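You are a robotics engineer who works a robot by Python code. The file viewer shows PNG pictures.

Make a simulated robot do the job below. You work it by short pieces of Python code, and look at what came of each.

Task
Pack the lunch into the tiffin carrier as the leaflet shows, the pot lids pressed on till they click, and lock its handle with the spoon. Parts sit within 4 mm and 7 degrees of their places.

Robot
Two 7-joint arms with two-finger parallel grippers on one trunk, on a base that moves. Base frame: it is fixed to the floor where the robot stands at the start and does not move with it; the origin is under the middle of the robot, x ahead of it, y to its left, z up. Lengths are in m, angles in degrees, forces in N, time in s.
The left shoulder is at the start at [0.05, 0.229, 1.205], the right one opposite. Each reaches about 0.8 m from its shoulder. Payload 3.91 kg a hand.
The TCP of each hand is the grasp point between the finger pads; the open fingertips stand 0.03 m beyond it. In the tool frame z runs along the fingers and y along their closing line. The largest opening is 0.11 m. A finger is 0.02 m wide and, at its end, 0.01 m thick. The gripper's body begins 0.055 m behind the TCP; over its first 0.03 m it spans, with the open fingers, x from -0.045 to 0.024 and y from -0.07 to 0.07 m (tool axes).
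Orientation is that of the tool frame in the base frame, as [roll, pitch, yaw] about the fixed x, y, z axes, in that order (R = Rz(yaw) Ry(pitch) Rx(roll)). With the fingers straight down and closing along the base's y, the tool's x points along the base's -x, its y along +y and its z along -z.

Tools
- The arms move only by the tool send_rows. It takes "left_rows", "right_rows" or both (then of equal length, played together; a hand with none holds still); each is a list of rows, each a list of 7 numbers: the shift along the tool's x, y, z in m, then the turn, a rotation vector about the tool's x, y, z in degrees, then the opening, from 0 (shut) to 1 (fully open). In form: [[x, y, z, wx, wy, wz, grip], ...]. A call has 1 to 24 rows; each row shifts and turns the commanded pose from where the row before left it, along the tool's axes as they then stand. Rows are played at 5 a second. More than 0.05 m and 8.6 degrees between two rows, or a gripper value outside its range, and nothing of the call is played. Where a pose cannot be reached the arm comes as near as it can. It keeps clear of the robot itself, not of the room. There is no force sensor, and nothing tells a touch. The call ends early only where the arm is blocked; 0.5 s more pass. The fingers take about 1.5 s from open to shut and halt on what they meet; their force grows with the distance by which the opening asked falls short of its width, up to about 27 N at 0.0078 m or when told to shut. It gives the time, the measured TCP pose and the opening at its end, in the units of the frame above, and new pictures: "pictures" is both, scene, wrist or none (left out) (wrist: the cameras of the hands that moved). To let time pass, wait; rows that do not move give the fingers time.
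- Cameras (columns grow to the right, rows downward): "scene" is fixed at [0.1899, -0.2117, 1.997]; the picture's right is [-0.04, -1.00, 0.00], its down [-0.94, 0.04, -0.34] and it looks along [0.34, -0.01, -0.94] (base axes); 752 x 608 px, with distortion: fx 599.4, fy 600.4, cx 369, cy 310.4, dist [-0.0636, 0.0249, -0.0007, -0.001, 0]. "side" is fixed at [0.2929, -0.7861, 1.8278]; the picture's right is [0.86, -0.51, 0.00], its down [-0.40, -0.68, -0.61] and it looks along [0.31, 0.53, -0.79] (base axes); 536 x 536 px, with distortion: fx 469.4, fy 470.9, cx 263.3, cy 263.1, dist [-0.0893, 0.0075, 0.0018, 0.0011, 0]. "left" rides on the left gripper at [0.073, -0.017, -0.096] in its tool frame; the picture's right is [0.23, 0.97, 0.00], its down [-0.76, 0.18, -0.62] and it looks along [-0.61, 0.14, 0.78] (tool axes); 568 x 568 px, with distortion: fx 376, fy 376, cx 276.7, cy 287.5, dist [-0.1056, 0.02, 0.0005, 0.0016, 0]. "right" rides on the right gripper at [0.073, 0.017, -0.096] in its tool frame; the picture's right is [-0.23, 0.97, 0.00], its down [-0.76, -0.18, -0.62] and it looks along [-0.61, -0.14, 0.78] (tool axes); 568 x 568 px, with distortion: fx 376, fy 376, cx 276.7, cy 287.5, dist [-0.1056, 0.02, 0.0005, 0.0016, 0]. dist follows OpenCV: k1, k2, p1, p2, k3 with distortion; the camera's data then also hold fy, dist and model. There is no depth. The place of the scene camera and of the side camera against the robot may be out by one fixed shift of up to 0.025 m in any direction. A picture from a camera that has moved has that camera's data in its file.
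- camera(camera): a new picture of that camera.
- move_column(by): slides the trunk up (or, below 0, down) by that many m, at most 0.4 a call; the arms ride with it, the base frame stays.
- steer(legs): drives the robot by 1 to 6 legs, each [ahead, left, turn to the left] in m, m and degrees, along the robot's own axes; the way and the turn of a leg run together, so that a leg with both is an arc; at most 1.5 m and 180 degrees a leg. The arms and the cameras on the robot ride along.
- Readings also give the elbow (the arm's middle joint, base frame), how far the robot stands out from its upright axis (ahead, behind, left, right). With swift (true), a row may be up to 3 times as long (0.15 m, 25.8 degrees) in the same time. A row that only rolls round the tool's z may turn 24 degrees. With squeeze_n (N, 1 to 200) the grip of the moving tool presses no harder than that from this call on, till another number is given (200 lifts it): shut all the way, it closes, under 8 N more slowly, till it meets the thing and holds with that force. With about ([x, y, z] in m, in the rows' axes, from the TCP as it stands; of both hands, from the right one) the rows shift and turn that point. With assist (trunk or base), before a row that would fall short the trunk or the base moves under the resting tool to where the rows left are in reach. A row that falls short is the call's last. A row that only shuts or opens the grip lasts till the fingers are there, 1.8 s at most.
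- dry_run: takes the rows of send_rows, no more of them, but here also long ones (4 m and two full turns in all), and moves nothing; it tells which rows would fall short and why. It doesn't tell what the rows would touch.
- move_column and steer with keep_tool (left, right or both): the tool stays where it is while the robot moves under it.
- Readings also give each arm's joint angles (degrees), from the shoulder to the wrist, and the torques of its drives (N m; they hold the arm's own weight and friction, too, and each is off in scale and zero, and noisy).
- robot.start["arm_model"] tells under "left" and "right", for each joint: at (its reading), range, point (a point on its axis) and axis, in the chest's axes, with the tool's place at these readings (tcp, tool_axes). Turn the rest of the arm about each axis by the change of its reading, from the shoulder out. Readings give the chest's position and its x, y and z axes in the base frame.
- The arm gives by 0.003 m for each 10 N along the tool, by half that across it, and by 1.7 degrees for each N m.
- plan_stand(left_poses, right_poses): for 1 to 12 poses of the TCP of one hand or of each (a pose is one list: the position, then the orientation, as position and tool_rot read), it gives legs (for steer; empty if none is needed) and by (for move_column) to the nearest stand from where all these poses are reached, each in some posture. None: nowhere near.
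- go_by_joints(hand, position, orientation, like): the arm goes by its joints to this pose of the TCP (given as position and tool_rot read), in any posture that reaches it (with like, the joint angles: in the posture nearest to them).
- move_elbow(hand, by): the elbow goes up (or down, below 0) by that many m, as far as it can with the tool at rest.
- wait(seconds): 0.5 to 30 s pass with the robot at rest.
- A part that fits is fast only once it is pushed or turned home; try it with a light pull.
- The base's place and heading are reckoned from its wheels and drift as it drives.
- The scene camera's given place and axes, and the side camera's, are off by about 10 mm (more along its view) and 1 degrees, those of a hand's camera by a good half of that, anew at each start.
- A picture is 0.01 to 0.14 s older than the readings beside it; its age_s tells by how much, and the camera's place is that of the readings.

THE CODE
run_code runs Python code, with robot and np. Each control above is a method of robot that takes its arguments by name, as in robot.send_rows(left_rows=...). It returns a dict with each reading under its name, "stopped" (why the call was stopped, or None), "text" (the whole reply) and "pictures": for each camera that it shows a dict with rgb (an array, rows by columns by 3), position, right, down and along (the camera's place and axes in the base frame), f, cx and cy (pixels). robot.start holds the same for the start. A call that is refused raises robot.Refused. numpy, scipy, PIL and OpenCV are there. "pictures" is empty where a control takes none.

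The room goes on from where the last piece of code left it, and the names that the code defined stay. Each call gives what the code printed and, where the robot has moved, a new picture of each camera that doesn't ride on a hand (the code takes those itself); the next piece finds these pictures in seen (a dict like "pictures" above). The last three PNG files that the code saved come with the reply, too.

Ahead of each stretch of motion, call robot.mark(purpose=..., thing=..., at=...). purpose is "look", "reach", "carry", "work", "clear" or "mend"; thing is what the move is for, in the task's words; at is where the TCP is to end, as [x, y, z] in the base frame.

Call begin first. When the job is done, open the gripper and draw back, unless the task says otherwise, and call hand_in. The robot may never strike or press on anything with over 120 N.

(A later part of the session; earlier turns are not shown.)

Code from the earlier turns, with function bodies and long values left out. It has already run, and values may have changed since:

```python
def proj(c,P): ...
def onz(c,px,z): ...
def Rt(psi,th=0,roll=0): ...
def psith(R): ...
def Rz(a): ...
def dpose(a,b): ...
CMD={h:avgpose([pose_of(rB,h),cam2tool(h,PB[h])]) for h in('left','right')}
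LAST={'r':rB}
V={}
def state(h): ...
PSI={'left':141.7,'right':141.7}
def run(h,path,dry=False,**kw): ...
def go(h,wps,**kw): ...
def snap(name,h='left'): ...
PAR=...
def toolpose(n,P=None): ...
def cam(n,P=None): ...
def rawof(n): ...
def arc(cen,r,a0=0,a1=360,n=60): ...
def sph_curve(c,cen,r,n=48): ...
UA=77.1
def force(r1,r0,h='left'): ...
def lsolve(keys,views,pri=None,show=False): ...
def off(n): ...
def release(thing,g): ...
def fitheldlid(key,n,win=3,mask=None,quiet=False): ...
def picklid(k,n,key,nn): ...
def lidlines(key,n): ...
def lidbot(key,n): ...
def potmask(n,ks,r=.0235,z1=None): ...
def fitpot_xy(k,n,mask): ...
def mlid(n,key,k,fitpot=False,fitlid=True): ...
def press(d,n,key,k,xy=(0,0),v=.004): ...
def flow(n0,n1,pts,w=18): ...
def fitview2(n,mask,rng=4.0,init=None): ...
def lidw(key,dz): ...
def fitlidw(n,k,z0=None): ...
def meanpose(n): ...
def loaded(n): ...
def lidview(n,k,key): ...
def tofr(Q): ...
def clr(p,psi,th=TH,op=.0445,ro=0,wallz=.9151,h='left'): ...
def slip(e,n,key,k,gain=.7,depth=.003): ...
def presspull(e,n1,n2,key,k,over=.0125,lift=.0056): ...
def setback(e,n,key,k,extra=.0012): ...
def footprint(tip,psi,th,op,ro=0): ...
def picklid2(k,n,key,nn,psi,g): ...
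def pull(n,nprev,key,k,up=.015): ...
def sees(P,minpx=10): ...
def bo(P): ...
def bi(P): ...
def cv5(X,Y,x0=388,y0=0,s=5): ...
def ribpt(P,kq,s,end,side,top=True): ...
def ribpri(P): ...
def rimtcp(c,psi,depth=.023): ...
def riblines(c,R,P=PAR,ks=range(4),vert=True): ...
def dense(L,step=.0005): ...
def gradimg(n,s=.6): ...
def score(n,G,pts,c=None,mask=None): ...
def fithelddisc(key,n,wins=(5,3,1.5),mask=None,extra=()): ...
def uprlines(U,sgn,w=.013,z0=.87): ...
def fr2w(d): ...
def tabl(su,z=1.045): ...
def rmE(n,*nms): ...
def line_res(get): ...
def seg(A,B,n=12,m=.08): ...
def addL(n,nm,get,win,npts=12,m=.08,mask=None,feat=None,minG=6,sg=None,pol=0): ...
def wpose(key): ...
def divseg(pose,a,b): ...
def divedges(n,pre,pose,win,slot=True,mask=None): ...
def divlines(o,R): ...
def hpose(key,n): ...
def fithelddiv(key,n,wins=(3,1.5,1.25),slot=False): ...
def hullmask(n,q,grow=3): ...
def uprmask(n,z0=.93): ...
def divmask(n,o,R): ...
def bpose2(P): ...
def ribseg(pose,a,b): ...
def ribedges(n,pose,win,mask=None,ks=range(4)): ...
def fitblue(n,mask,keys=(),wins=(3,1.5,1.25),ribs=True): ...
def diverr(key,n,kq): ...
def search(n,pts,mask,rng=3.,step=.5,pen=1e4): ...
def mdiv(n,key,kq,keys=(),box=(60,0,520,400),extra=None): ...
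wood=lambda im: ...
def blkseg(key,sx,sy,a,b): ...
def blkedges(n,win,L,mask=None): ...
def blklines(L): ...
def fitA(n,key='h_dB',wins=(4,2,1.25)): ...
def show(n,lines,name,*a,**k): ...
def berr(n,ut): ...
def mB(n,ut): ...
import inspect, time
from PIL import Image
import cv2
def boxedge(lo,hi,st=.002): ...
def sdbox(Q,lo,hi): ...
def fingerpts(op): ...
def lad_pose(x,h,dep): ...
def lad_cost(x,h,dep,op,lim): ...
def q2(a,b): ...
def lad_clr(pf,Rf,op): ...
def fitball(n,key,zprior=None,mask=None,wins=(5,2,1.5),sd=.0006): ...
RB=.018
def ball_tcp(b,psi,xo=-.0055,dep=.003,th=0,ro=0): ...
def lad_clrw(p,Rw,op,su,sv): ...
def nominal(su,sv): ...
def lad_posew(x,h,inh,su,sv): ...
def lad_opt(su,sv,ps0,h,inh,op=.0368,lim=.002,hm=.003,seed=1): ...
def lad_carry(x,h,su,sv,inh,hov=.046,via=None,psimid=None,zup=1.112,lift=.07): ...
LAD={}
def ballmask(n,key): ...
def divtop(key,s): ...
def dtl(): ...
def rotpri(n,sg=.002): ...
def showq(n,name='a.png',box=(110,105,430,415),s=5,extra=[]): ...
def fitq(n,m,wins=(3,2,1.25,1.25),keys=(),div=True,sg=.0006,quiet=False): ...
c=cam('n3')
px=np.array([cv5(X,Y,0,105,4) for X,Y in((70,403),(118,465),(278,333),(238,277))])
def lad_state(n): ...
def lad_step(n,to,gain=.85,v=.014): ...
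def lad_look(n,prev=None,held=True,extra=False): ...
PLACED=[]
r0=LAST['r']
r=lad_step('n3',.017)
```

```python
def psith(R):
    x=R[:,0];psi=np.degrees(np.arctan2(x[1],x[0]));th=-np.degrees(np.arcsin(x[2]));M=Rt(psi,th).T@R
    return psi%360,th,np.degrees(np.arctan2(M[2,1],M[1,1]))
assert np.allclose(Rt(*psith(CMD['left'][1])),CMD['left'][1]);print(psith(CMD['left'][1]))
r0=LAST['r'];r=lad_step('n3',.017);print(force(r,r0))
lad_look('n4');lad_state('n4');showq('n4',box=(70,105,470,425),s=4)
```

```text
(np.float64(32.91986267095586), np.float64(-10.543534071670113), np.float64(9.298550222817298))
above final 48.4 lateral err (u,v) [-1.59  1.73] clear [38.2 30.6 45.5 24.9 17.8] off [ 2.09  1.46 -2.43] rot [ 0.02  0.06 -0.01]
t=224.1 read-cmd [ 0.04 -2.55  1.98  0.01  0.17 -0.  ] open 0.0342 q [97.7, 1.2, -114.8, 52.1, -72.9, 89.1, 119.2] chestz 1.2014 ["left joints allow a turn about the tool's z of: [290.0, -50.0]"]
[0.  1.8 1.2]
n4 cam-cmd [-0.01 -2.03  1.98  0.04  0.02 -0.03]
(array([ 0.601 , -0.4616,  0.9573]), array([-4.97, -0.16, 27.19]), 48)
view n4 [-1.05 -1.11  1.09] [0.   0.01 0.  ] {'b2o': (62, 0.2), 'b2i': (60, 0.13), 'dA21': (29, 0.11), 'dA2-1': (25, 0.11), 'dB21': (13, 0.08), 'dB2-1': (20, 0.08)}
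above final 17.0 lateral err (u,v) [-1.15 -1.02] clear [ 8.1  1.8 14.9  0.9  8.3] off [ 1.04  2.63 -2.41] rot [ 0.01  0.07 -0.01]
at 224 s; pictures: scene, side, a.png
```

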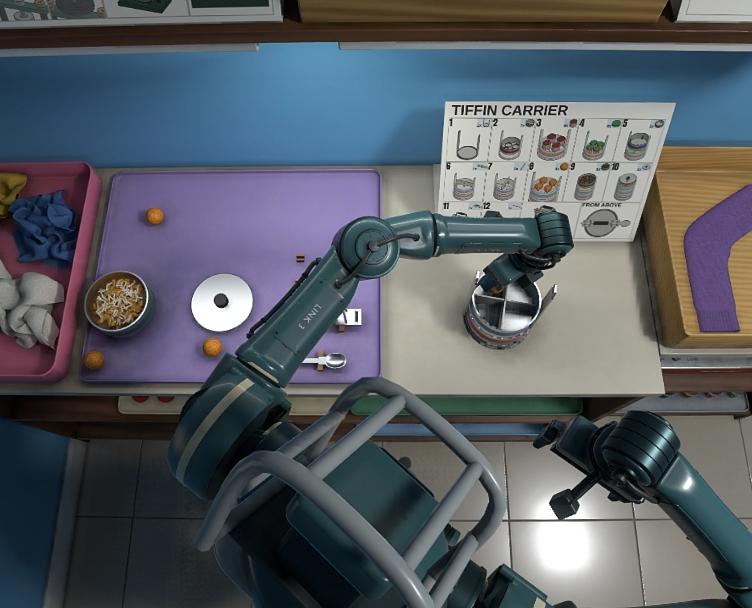

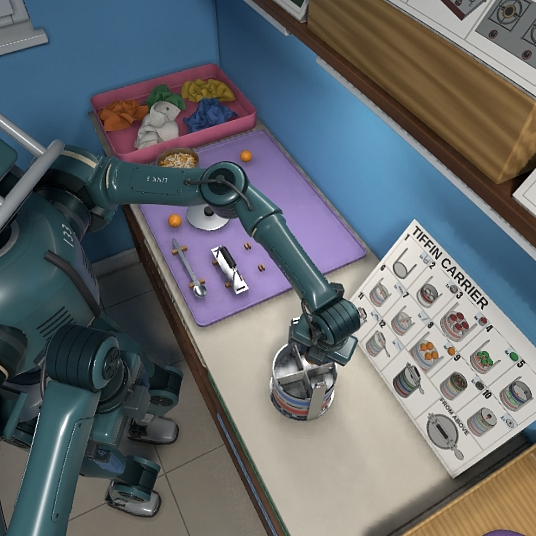

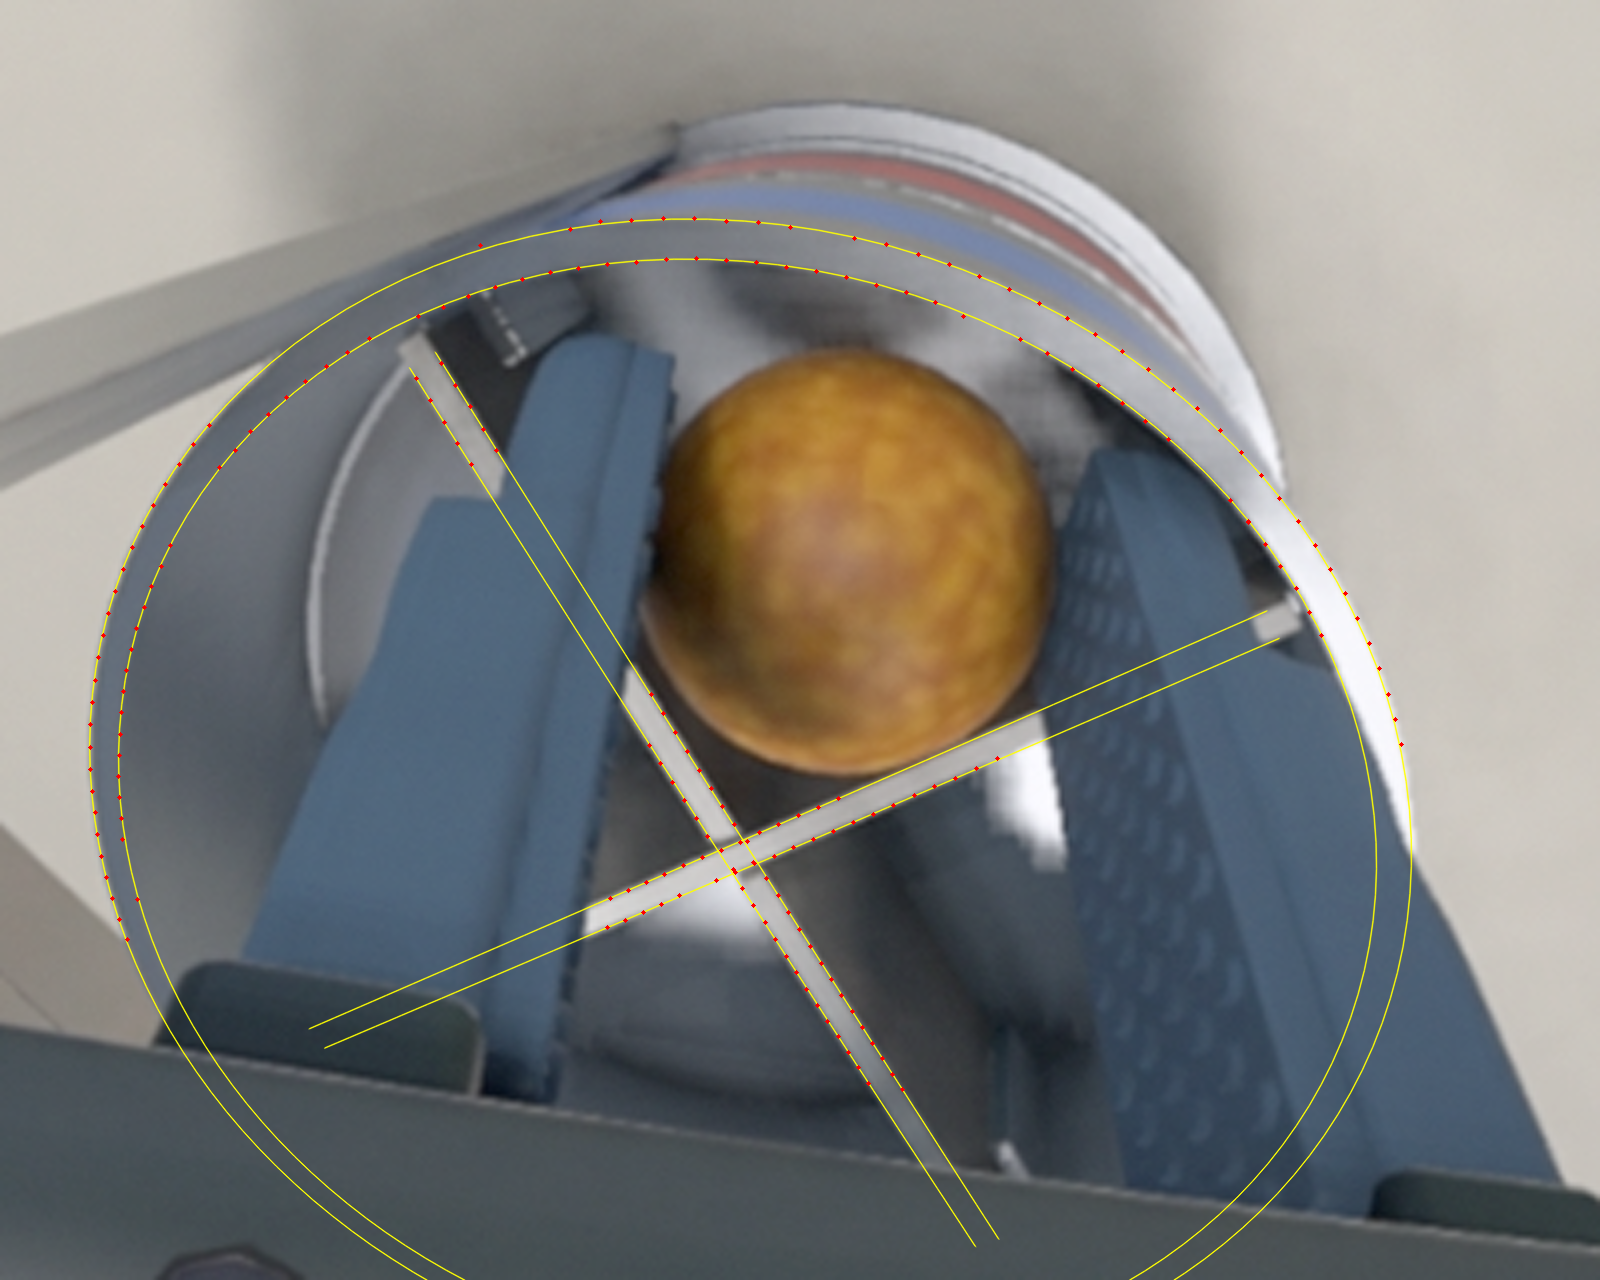

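```python
def lad_step(n,to,gain=.9,v=.008):
    dz,err=lad_state(n);d=LAD['ax']*(to-dz)
    return go('left',[dict(d=d*.25-gain*err,v=v,b=.002),dict(d=d*.75,v=v)],acc=.01)
r0=LAST['r'];r=lad_step('n4',0);print(force(r,r0))
lad_look('n5');lad_state('n5');showq('n5',box=(70,125,470,425),s=4)
```

```text
above final 17.0 lateral err (u,v) [-1.15 -1.02] clear [ 8.1  1.8 14.9  0.9  8.3] off [ 1.04  2.63 -2.41] rot [ 0.01  0.07 -0.01]
t=225.1 read-cmd [-0.05 -1.28  3.27  0.14  0.14 -0.08] open 0.0342 q [96.3, 1.8, -115.5, 53.4, -73.7, 87.4, 120.1] chestz 1.2014 ["left joints allow a turn about the tool's z of: [290.0, -50.0]"]
[ 0.5 -3.6 -2.2]
n5 cam-cmd [-0.93 -3.    0.96  0.19  0.11  0.01]
(array([ 0.6003, -0.4584,  0.9399]), array([-5.33, -0.11, 27.62]), 47)
view n5 [-1.8  -0.48  0.35] [ 0.    0.01 -0.01] {'b2o': (61, 0.2), 'b2i': (55, 0.14), 'dA21': (18, 0.14), 'dA2-1': (15, 0.15), 'dB21': (20, 0.07), 'dB2-1': (21, 0.05)}
above final -0.7 lateral err (u,v) [0.32 1.14] clear [-0.1  1.   7.1  1.5  3.2] off [ 2.13  1.9  -1.75] rot [ 0.11  0.09 -0.03]
at 225 s; pictures: scene, side, a.png
```

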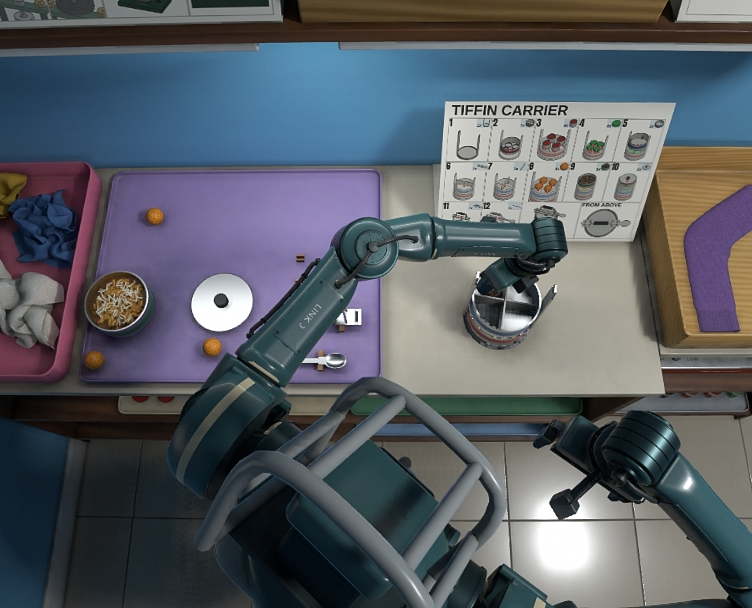

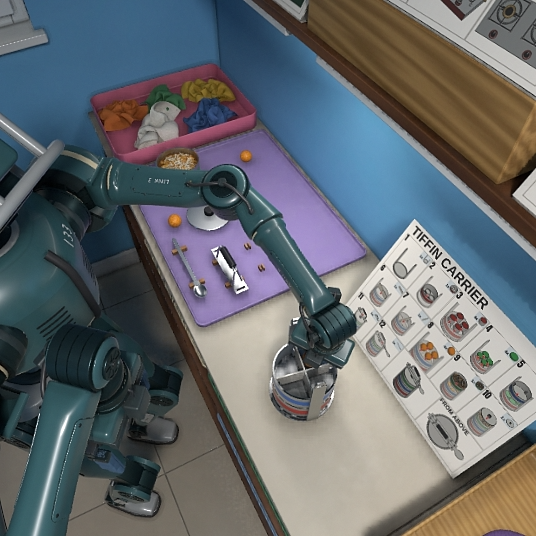

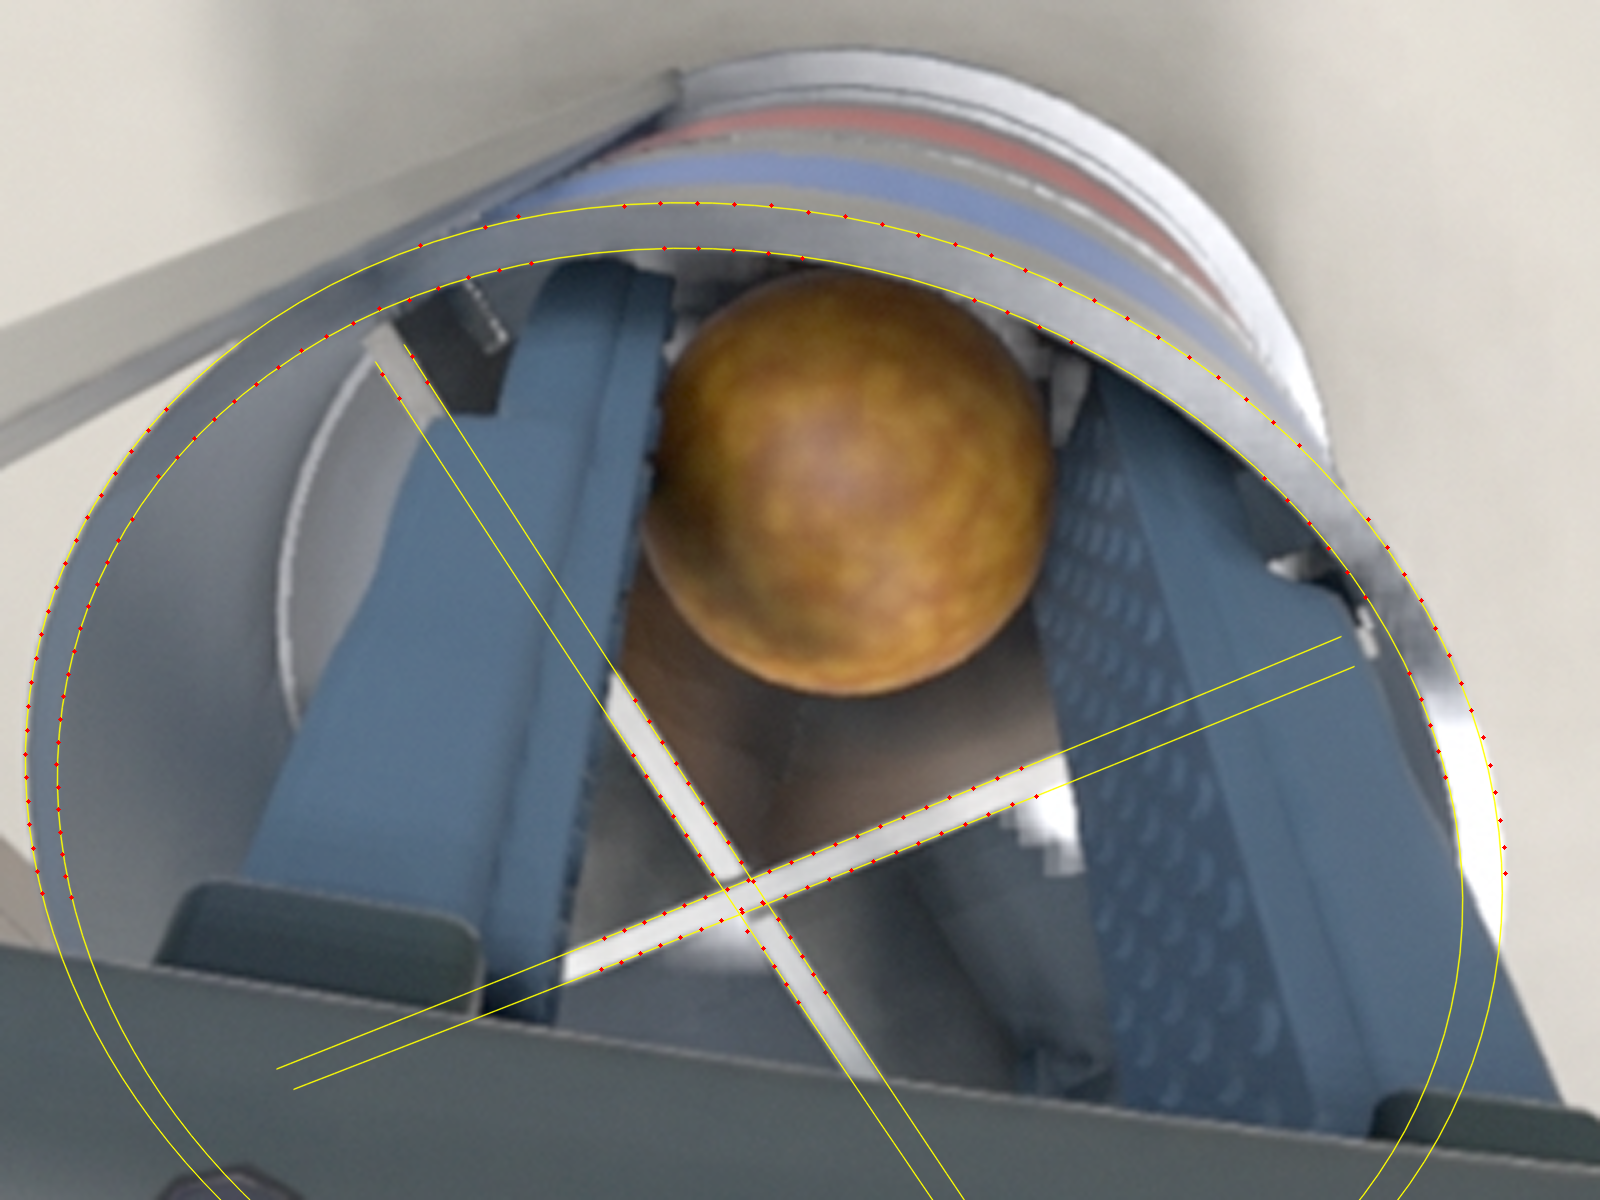

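```python
r0=LAST['r'];release('laddoo',.0374);print(force(LAST['r'],r0))
m=lad_look('n6',held=False,extra=ballmask('n5','bh'))
PAR['L1']=PAR['bh']*[1,1,0]+[0,0,.934]
def rimmask(n):
    c=cam(n);mm=np.zeros((568,568),np.uint8);cv2.fillPoly(mm,[np.round(proj(c,arc(PAR['blue2'],.0608,n=140))).astype(np.int32)],1);return mm==0
def lad_where(n,key,mask=False):
    o=fitball(n,key,.934,mask=rimmask(n)|mask,sd=.0001);rmE(n,key)
    print(key,'uv',((PAR[key]-PAR['blue2'])@Rz(np.degrees(PAR['byaw2'][0]))*1000).round(1),o)
lad_where('n6','L1');lad_state('n6')
showq('n6',box=(70,125,470,425),s=4,extra=[sph_curve(cam('n6'),PAR['L1'],RB)])
```

```text
t=225.6 read-cmd [-0.15 -1.28  3.07  0.23  0.2   0.04] open 0.0374 q [96.3, 1.6, -115.5, 53.1, -73.7, 87.5, 120.0] chestz 1.2014 ["left joints allow a turn about the tool's z of: [290.0, -50.0]"]
[-0.4  0.8  0.8]
n6 cam-cmd [-0.48 -1.39  0.22  0.31  0.14  0.04]
view n6 [-0.62 -0.94  1.23] [ 0.03  0.02 -0.03] {'b2o': (32, 0.48), 'b2i': (22, 0.27), 'dA21': (18, 0.13), 'dA2-1': (15, 0.35), 'dB21': (23, 0.04), 'dB2-1': (22, 0.09)}
L1 uv [ 32.9 -26.5 -27. ] (array([ 0.6008, -0.4548,  0.934 ]), array([-3.58, -1.58, 35.24]), 39)
above final -0.1 lateral err (u,v) [ 0.79 -0.08] clear [-0.   0.4  7.  -0.4  2.7] off [ 0.83  1.83 -2.33] rot [ 0.21  0.13 -0.  ]
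at 226 s; pictures: scene, side, a.png
```

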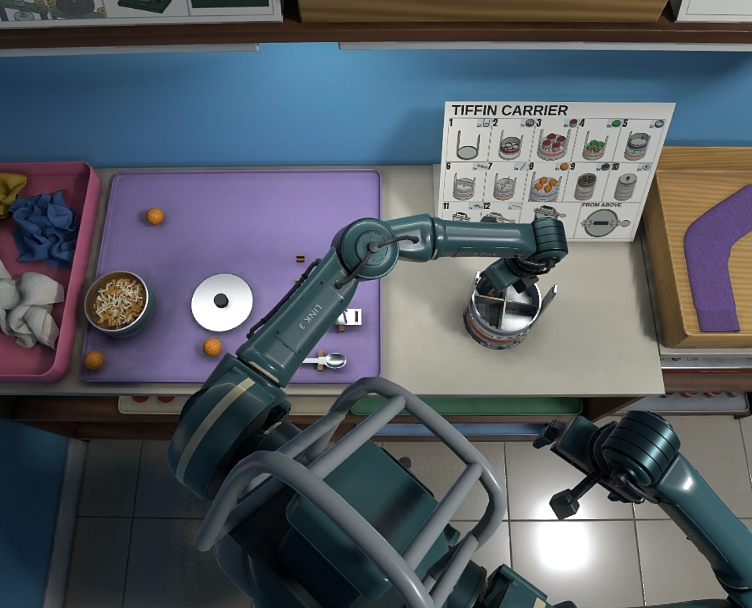

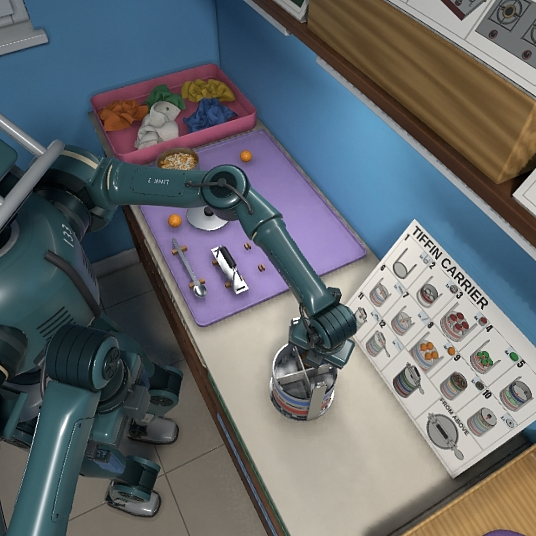

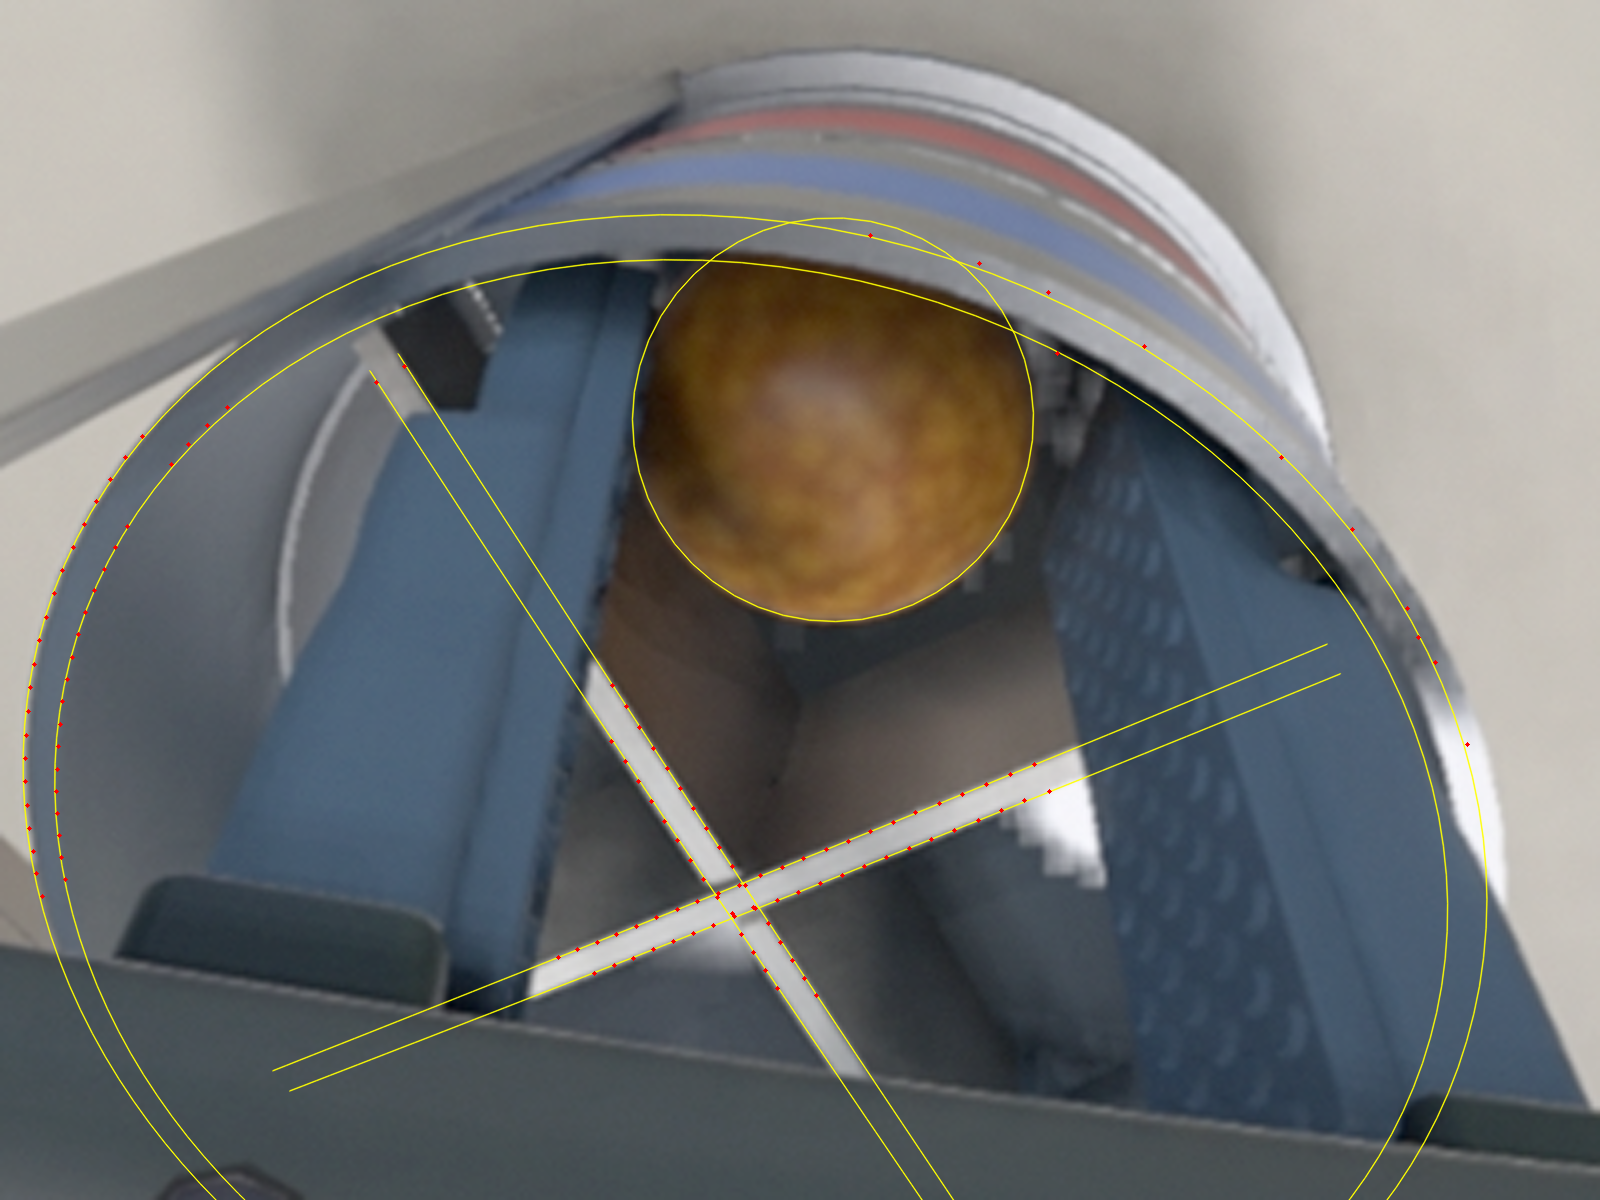

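```python
def refit_div(n,m):
    for w in(3,1.5,1.25):
        for k in('dA2','dB2'):
            for s in(1,-1): addL(n,f'{k}{s}',divtop(k,s),w,npts=50,m=.01,mask=m,minG=6)
        o={k:PAR[k].copy() for k in('dA2','dB2')}
        def pri(P): return np.concatenate([np.r_[((P[k][:3]-o[k][:3])@Rz(np.degrees(o[k][3])))/[1e-5,.01,1e-5],(P[k][3]-o[k][3])/.05] for k in o])
        lsolve(['dA2','dB2'],[n],pri=pri)
    Rb=Rz(np.degrees(PAR['byaw2'][0]));a=(PAR['dA2'][:3]-PAR['blue2'])@Rb;b=(PAR['dB2'][:3]-PAR['blue2'])@Rb
    PAR['dX']=(PAR['blue2']+Rb@[b[0],a[1],0])[:2]
    print('A v',round(a[1]*1000,2),'yaw',round(np.degrees(PAR['dA2'][3]-PAR['byaw2'][0])-180,2),'B u',round(b[0]*1000,2),'yaw',round(np.degrees(PAR['dB2'][3]-PAR['byaw2'][0])-270,2))
def rimfit(n,m,start=None):
    for k in('dA2','dB2'): rmE(n,k+'1',k+'-1')
    if start is None: search(n,np.vstack([arc(PAR['blue2'],r_,n=160) for r_ in PAR['tier_r']]),m,rng=4.5,step=.5,pen=3e3)
    else: PAR['v_'+n]=start.copy()
    fitq(n,m,div=False,sg=.002)
rimfit('n6',m);refit_div('n6',m);lad_where('n6','L1');lad_state('n6')
for n in('n7','n8'):
    time.sleep(1.0);snap(n);PAR['v_'+n]=np.zeros(6);rimfit(n,m);lad_where(n,'L1')
showq('n8',box=(70,125,470,425),s=4,extra=[sph_curve(cam('n8'),PAR['L1'],RB)])
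```

```text
view n6 [-1.99 -0.97  0.41] [0.   0.01 0.  ] {'b2o': (59, 0.21), 'b2i': (40, 0.11)}
A v 0.19 yaw 0.11 B u 0.67 yaw 0.09
L1 uv [ 32.8 -25.3 -27. ] (array([ 0.5997, -0.4546,  0.934 ]), array([-3.11, -1.77, 34.55]), 40)
above final -0.9 lateral err (u,v) [0.34 1.25] clear [-0.4  0.   6.1  0.8  3.3] off [ 2.19  1.86 -1.5 ] rot [0.18 0.12 0.03]
n7 cam-cmd [-0.48 -1.39  0.22  0.31  0.14  0.04]
view n7 [-1.99 -0.97  0.43] [0.   0.01 0.  ] {'b2o': (59, 0.17), 'b2i': (40, 0.15)}
L1 uv [ 32.8 -25.3 -27. ] (array([ 0.5997, -0.4546,  0.934 ]), array([-3.1 , -1.78, 34.57]), 40)
n8 cam-cmd [-0.48 -1.39  0.22  0.31  0.14  0.04]
view n8 [-1.99 -0.97  0.45] [0.   0.01 0.  ] {'b2o': (59, 0.18), 'b2i': (40, 0.11)}
L1 uv [ 32.8 -25.3 -27. ] (array([ 0.5997, -0.4546,  0.934 ]), array([-3.11, -1.77, 34.58]), 40)
at 226 s; pictures: a.png
```

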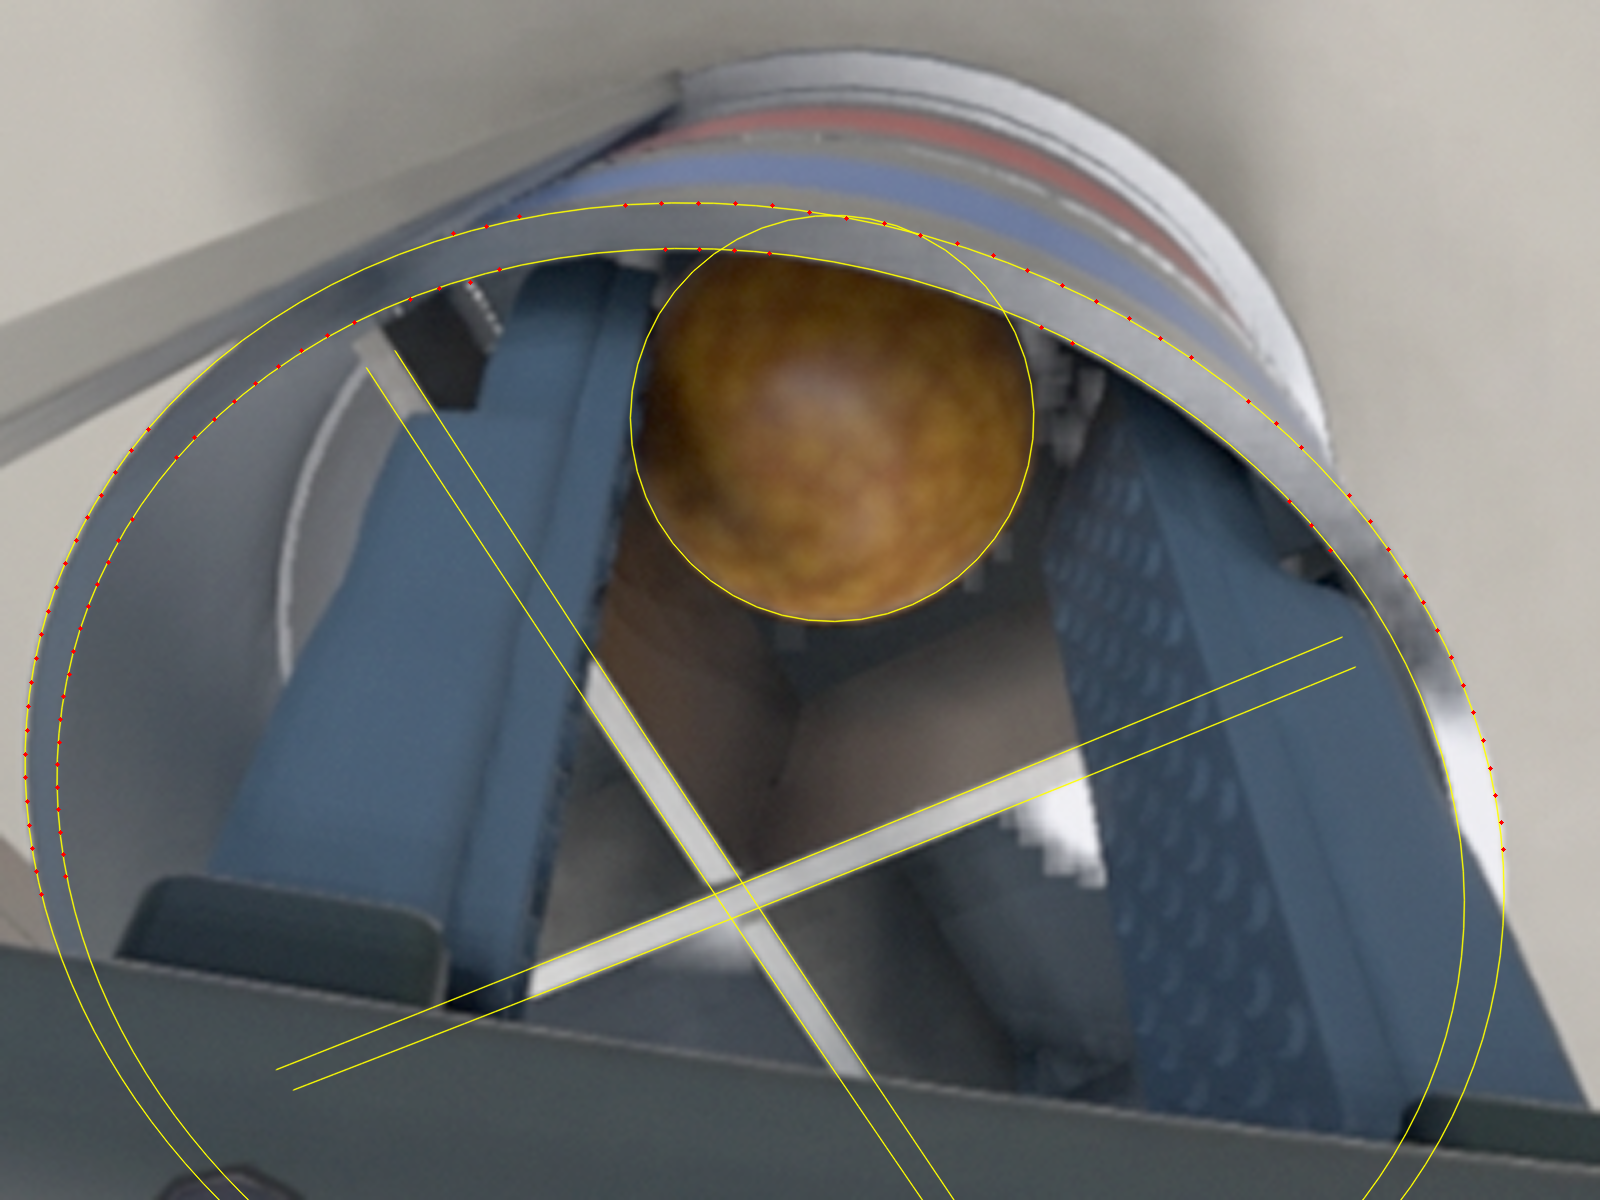

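```python
names=[n for n in V if n.startswith('sc_')];print(names)
print({k:np.round(PAR[k],4) for k in('rings3','pot','lid','pw_45','pw_135','pw_-45','pw_-135')})
ims=[rawof(n).astype(np.float32) for n in names]+[robot.camera(camera='scene')['pictures']['scene']['rgb'].astype(np.float32) for _ in range(6)]
crop=np.array([i[115:205,520:620] for i in ims]);crop/=crop[:,5:85].mean((1,2),keepdims=True);med=np.median(crop,0);ok=[np.abs(c-med).mean()<.04 for c in crop];print(ok)
av=crop[ok].mean(0)*170
big=cv2.resize(av,None,fx=16,fy=16,interpolation=cv2.INTER_LANCZOS4)
Image.fromarray(np.clip(big,0,255).astype(np.uint8)).save('a.png')
names=[n for n in V if n.startswith('si_')]
ims=[rawof(n).astype(np.float32) for n in names]+[robot.camera(camera='side')['pictures']['side']['rgb'].astype(np.float32) for _ in range(6)]
crop=np.array([i[295:380,400:490] for i in ims]);crop/=crop.mean((1,2),keepdims=True);med=np.median(crop,0);ok=[np.abs(c-med).mean()<.04 for c in crop];print(ok)
av2=crop[ok].mean(0)*150
Image.fromarray(np.clip(cv2.resize(av2,None,fx=16,fy=16,interpolation=cv2.INTER_LANCZOS4),0,255).astype(np.uint8)).save('b.png')
```

```text
['sc_a7', 'sc_a8', 'sc_a11', 'sc_g0', 'sc_h0', 'sc_i0', 'sc_j0', 'sc_j3', 'sc_k0', 'sc_m0', 'sc_m3', 'sc_n0']
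{'rings3': array([0.0349, 1.3434, 0.8729, 0.0218]), 'pot': array([0.0195, 0.0182, 0.0262]), 'lid': array([0.0223, 0.0097]), 'pw_45': array([ 0.549 , -0.4521,  0.8968]), 'pw_135': array([ 0.5384, -0.4997,  0.8968]), 'pw_-45': array([ 0.5979, -0.4625,  0.8968]), 'pw_-135': array([ 0.5859, -0.5107,  0.8968])}
[np.True_, np.True_, np.True_, np.True_, np.True_, np.True_, np.True_, np.True_, np.True_, np.True_, np.True_, np.True_, np.True_, np.True_, np.True_, np.True_, np.True_, np.True_]
[np.True_, np.True_, np.True_, np.True_, np.True_, np.True_, np.True_, np.True_, np.True_, np.True_, np.True_, np.True_, np.True_, np.True_, np.True_, np.True_, np.True_, np.True_]
at 226 s; pictures: a.png, b.png
```

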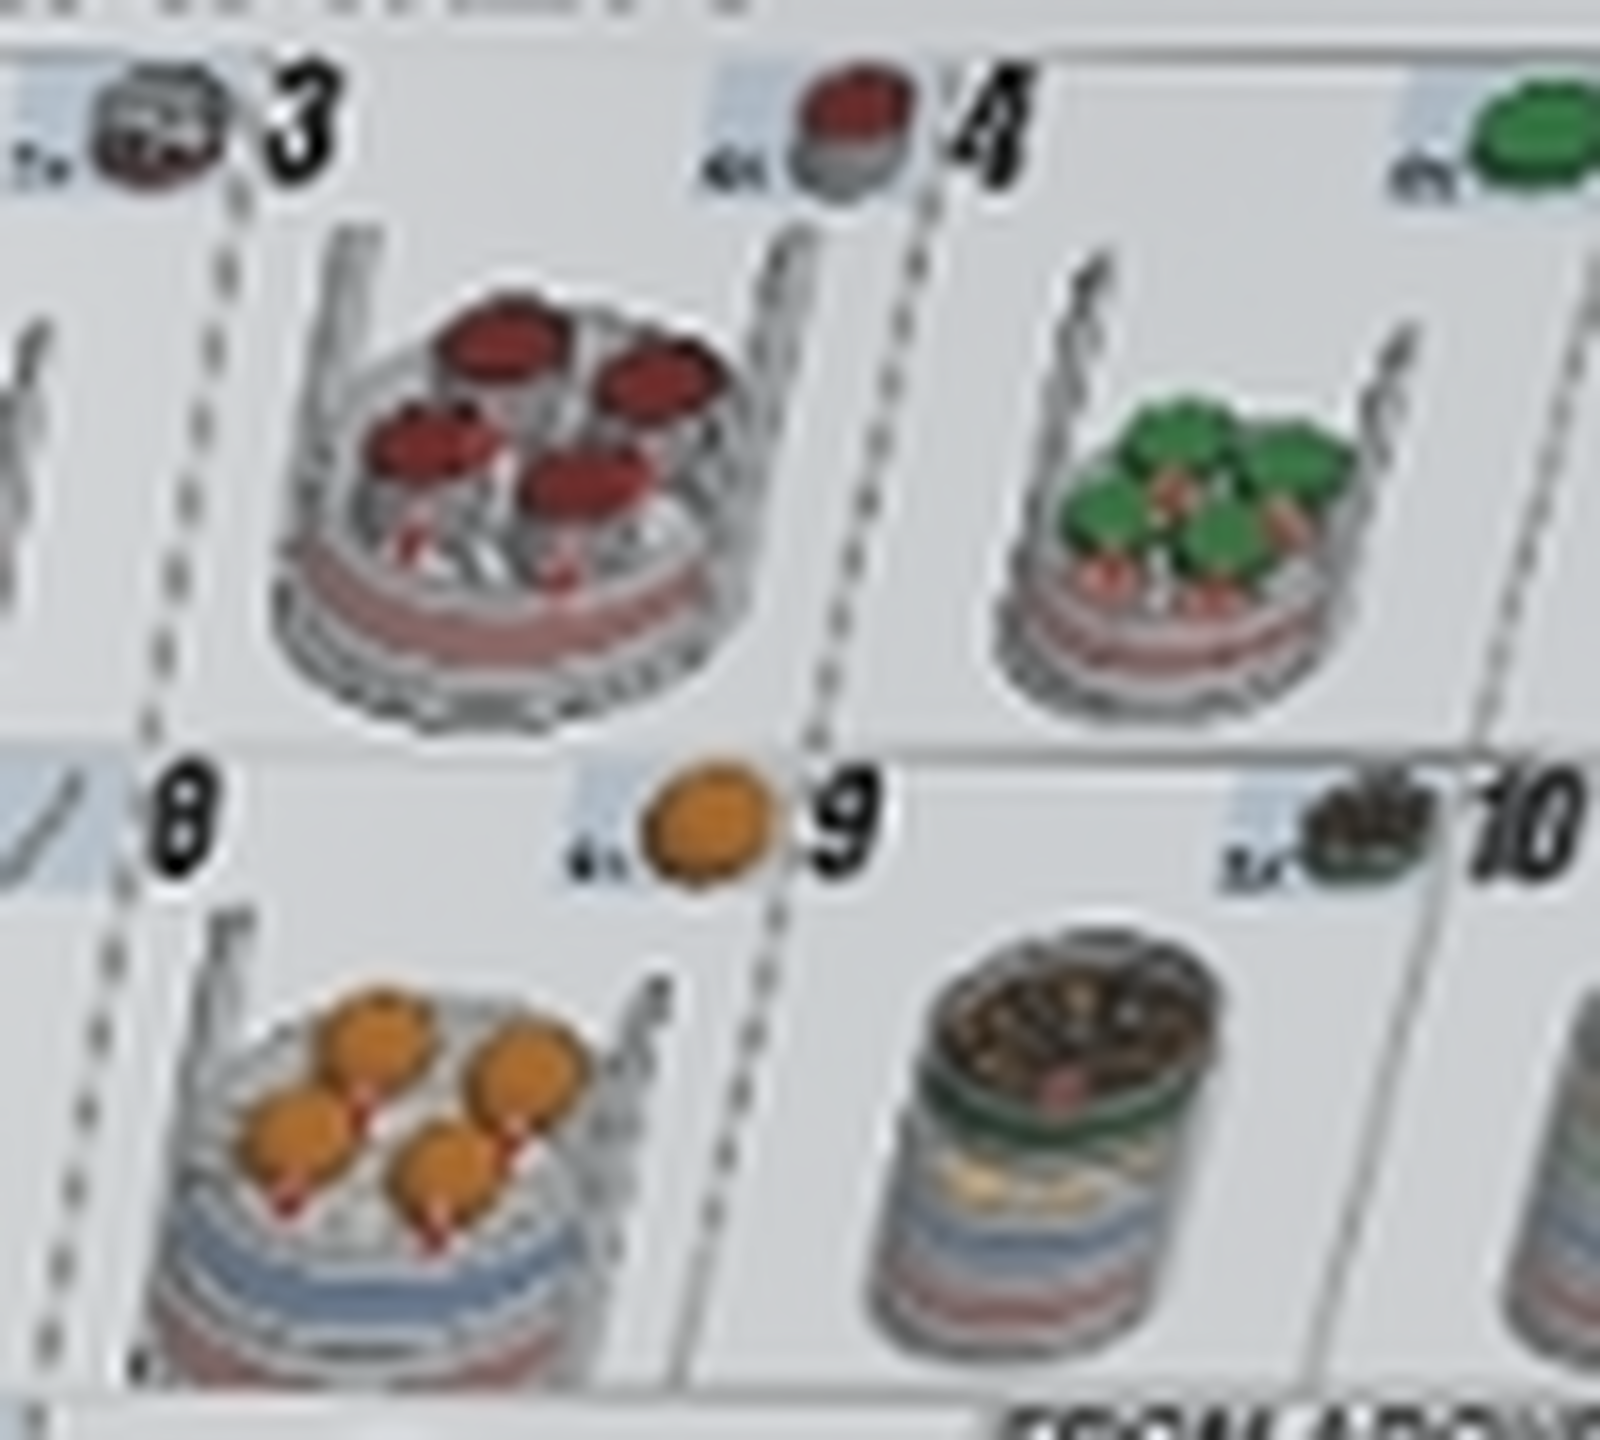

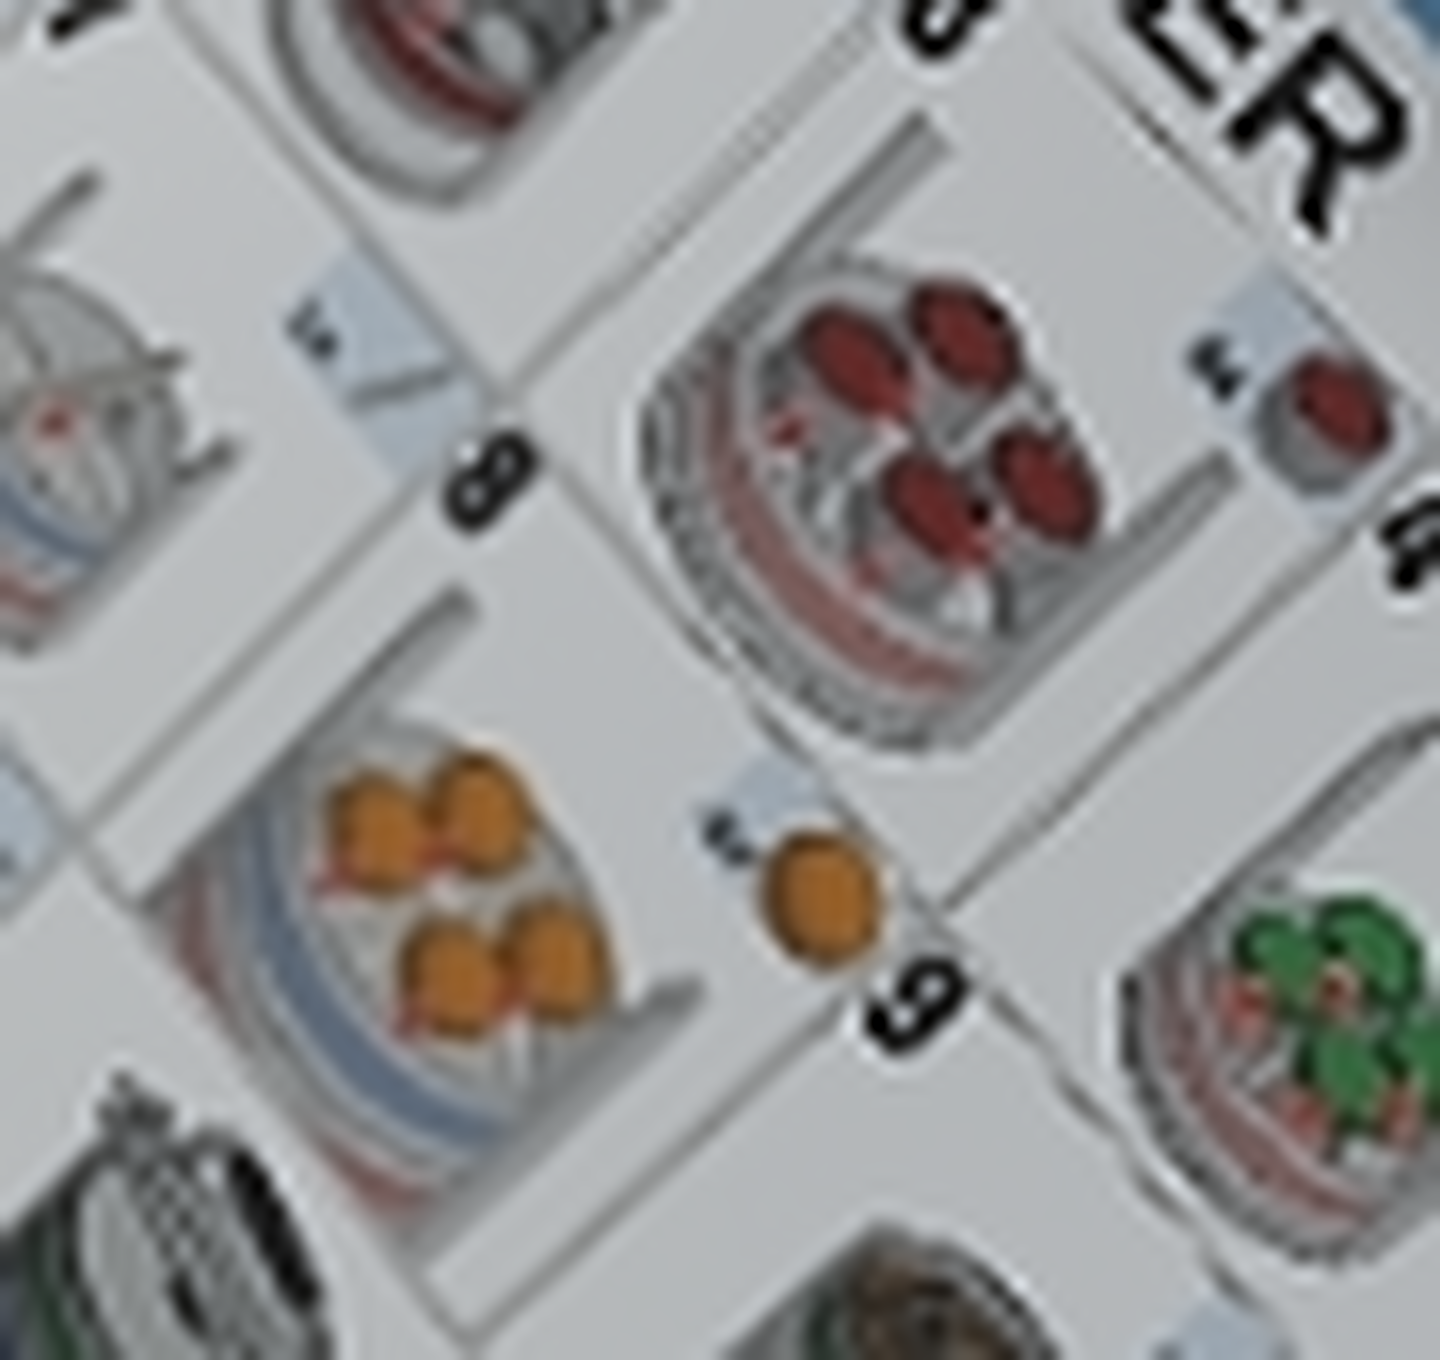

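```python
NOM=.0253
def nominal(su,sv): return np.r_[PAR['blue2'][:2],0]+Rz(np.degrees(PAR['byaw2'][0]))@np.array([su*NOM,sv*NOM,.934])
p,Rw=toolpose('n8');b=PAR['L1'];dB_=nominal(1,-1)-b;dB_[2]=0;print(dB_*1000,np.linalg.norm(dB_))
nrm=-Rw[:,2]
def roll_move(db,nrm): 
    om=np.cross([0,0,1.],db)/RB;return db+np.cross(om,RB*nrm)
dh=roll_move(dB_,nrm);rel=(dB_-dh)@Rw;print('hand move',dh*1000,'contact travel',rel*1000)
inh0=np.r_[-rel[:2]/2,.048]
pt=b-Rw@inh0
for nm,q in(('touch',pt),('end',pt+dh)): print(nm,(lad_clrw(q,Rw,0.,1,-1)*1000).round(1))
ph=pt+[0,0,.0035];d=ph-p;print(d*1000)
robot.mark(purpose='mend',thing='laddoo',at=list(map(float,pt+dh)))
p0,ps,th,ro=state('left');ps=PSI['left']
path=np.array([np.r_[p0+LAD['ax']*.006,ps,th,ro,.0374],np.r_[p0+LAD['ax']*.014,ps,th,ro,.0374],np.r_[p0+d,ps,th,ro,.0374],np.r_[p0+d,ps,th,ro,0]])
for k in path: q=k[:3]-p0+p;print((lad_clrw(q,Rw,k[6],1,-1)*1000).round(1),((b-q)@Rw*1000).round(1))
```

```text
[-1.76450447 -7.31664819  0.        ] 0.0075264079624068345
hand move [ -3.47532982 -14.41071195  -1.84202593] contact travel [ 5.53803262 -5.09665755 -0.        ]
touch [ 9.9 15.2 25.3  9.3  3.4]
end [ 9.8  0.4 22.9 18.2 14.4]
[-3.53440805  0.14428093 17.14671064]
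[-0.4  0.6  8.5  1.3  2.6] [-3.7 -1.3 40.6]
[ 4.1  1.6 12.1  1.6  4.2] [-4.4 -0.6 48.6]
[ 6.5  3.4 16.8  2.5  6.7] [-3.4  3.1 51.4]
[10.8 16.  27.6  9.3  6.7] [-3.4  3.1 51.4]
at 226 s; pictures: none, as the robot has not moved
```

```python
inh0=np.array([-.0040,.0030,.048]);pt=b-Rw@inh0
for nm,q in(('touch',pt),('end',pt+dh)): print(nm,(lad_clrw(q,Rw,0.,1,-1)*1000).round(1))
ph=pt+[0,0,.0035];d=ph-p
path=np.array([np.r_[p0+LAD['ax']*.006,ps,th,ro,.0374],np.r_[p0+LAD['ax']*.014,ps,th,ro,.0374],np.r_[p0+d,ps,th,ro,.0374],np.r_[p0+d,ps,th,ro,0]])
r=run('left',path)
snap('n9');PAR['v_n9']=np.zeros(6);m=uprmask('n9',.96)|ballmask('n9','L1');rimfit('n9',m);refit_div('n9',m);lad_where('n9','L1')
showq('n9',box=(70,105,470,425),s=4,extra=[sph_curve(cam('n9'),PAR['L1'],RB)])
```

```text
touch [10.4 16.4 25.1  8.   3.3]
end [10.3  1.6 23.3 17.2 15. ]
t=229.1 read-cmd [ 0.02 -1.45  1.62  0.09  0.23  0.02] open 0.0 q [98.1, 2.1, -114.8, 54.3, -73.0, 88.9, 120.3] chestz 1.2014 ["left joints allow a turn about the tool's z of: [290.0, -50.0]"]
n9 cam-cmd [ 0.39 -2.66  1.65  0.13  0.12 -0.03]
view n9 [-1.22 -1.57  0.27] [0.   0.01 0.  ] {'b2o': (83, 0.23), 'b2i': (82, 0.19)}
A v -0.7 yaw 0.03 B u 0.69 yaw 0.14
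L1 uv [ 32.5 -25.1 -27. ] (array([ 0.5994, -0.4548,  0.934 ]), array([-5.27,  1.98, 51.33]), 26)
at 229 s; pictures: scene, side, a.png
```

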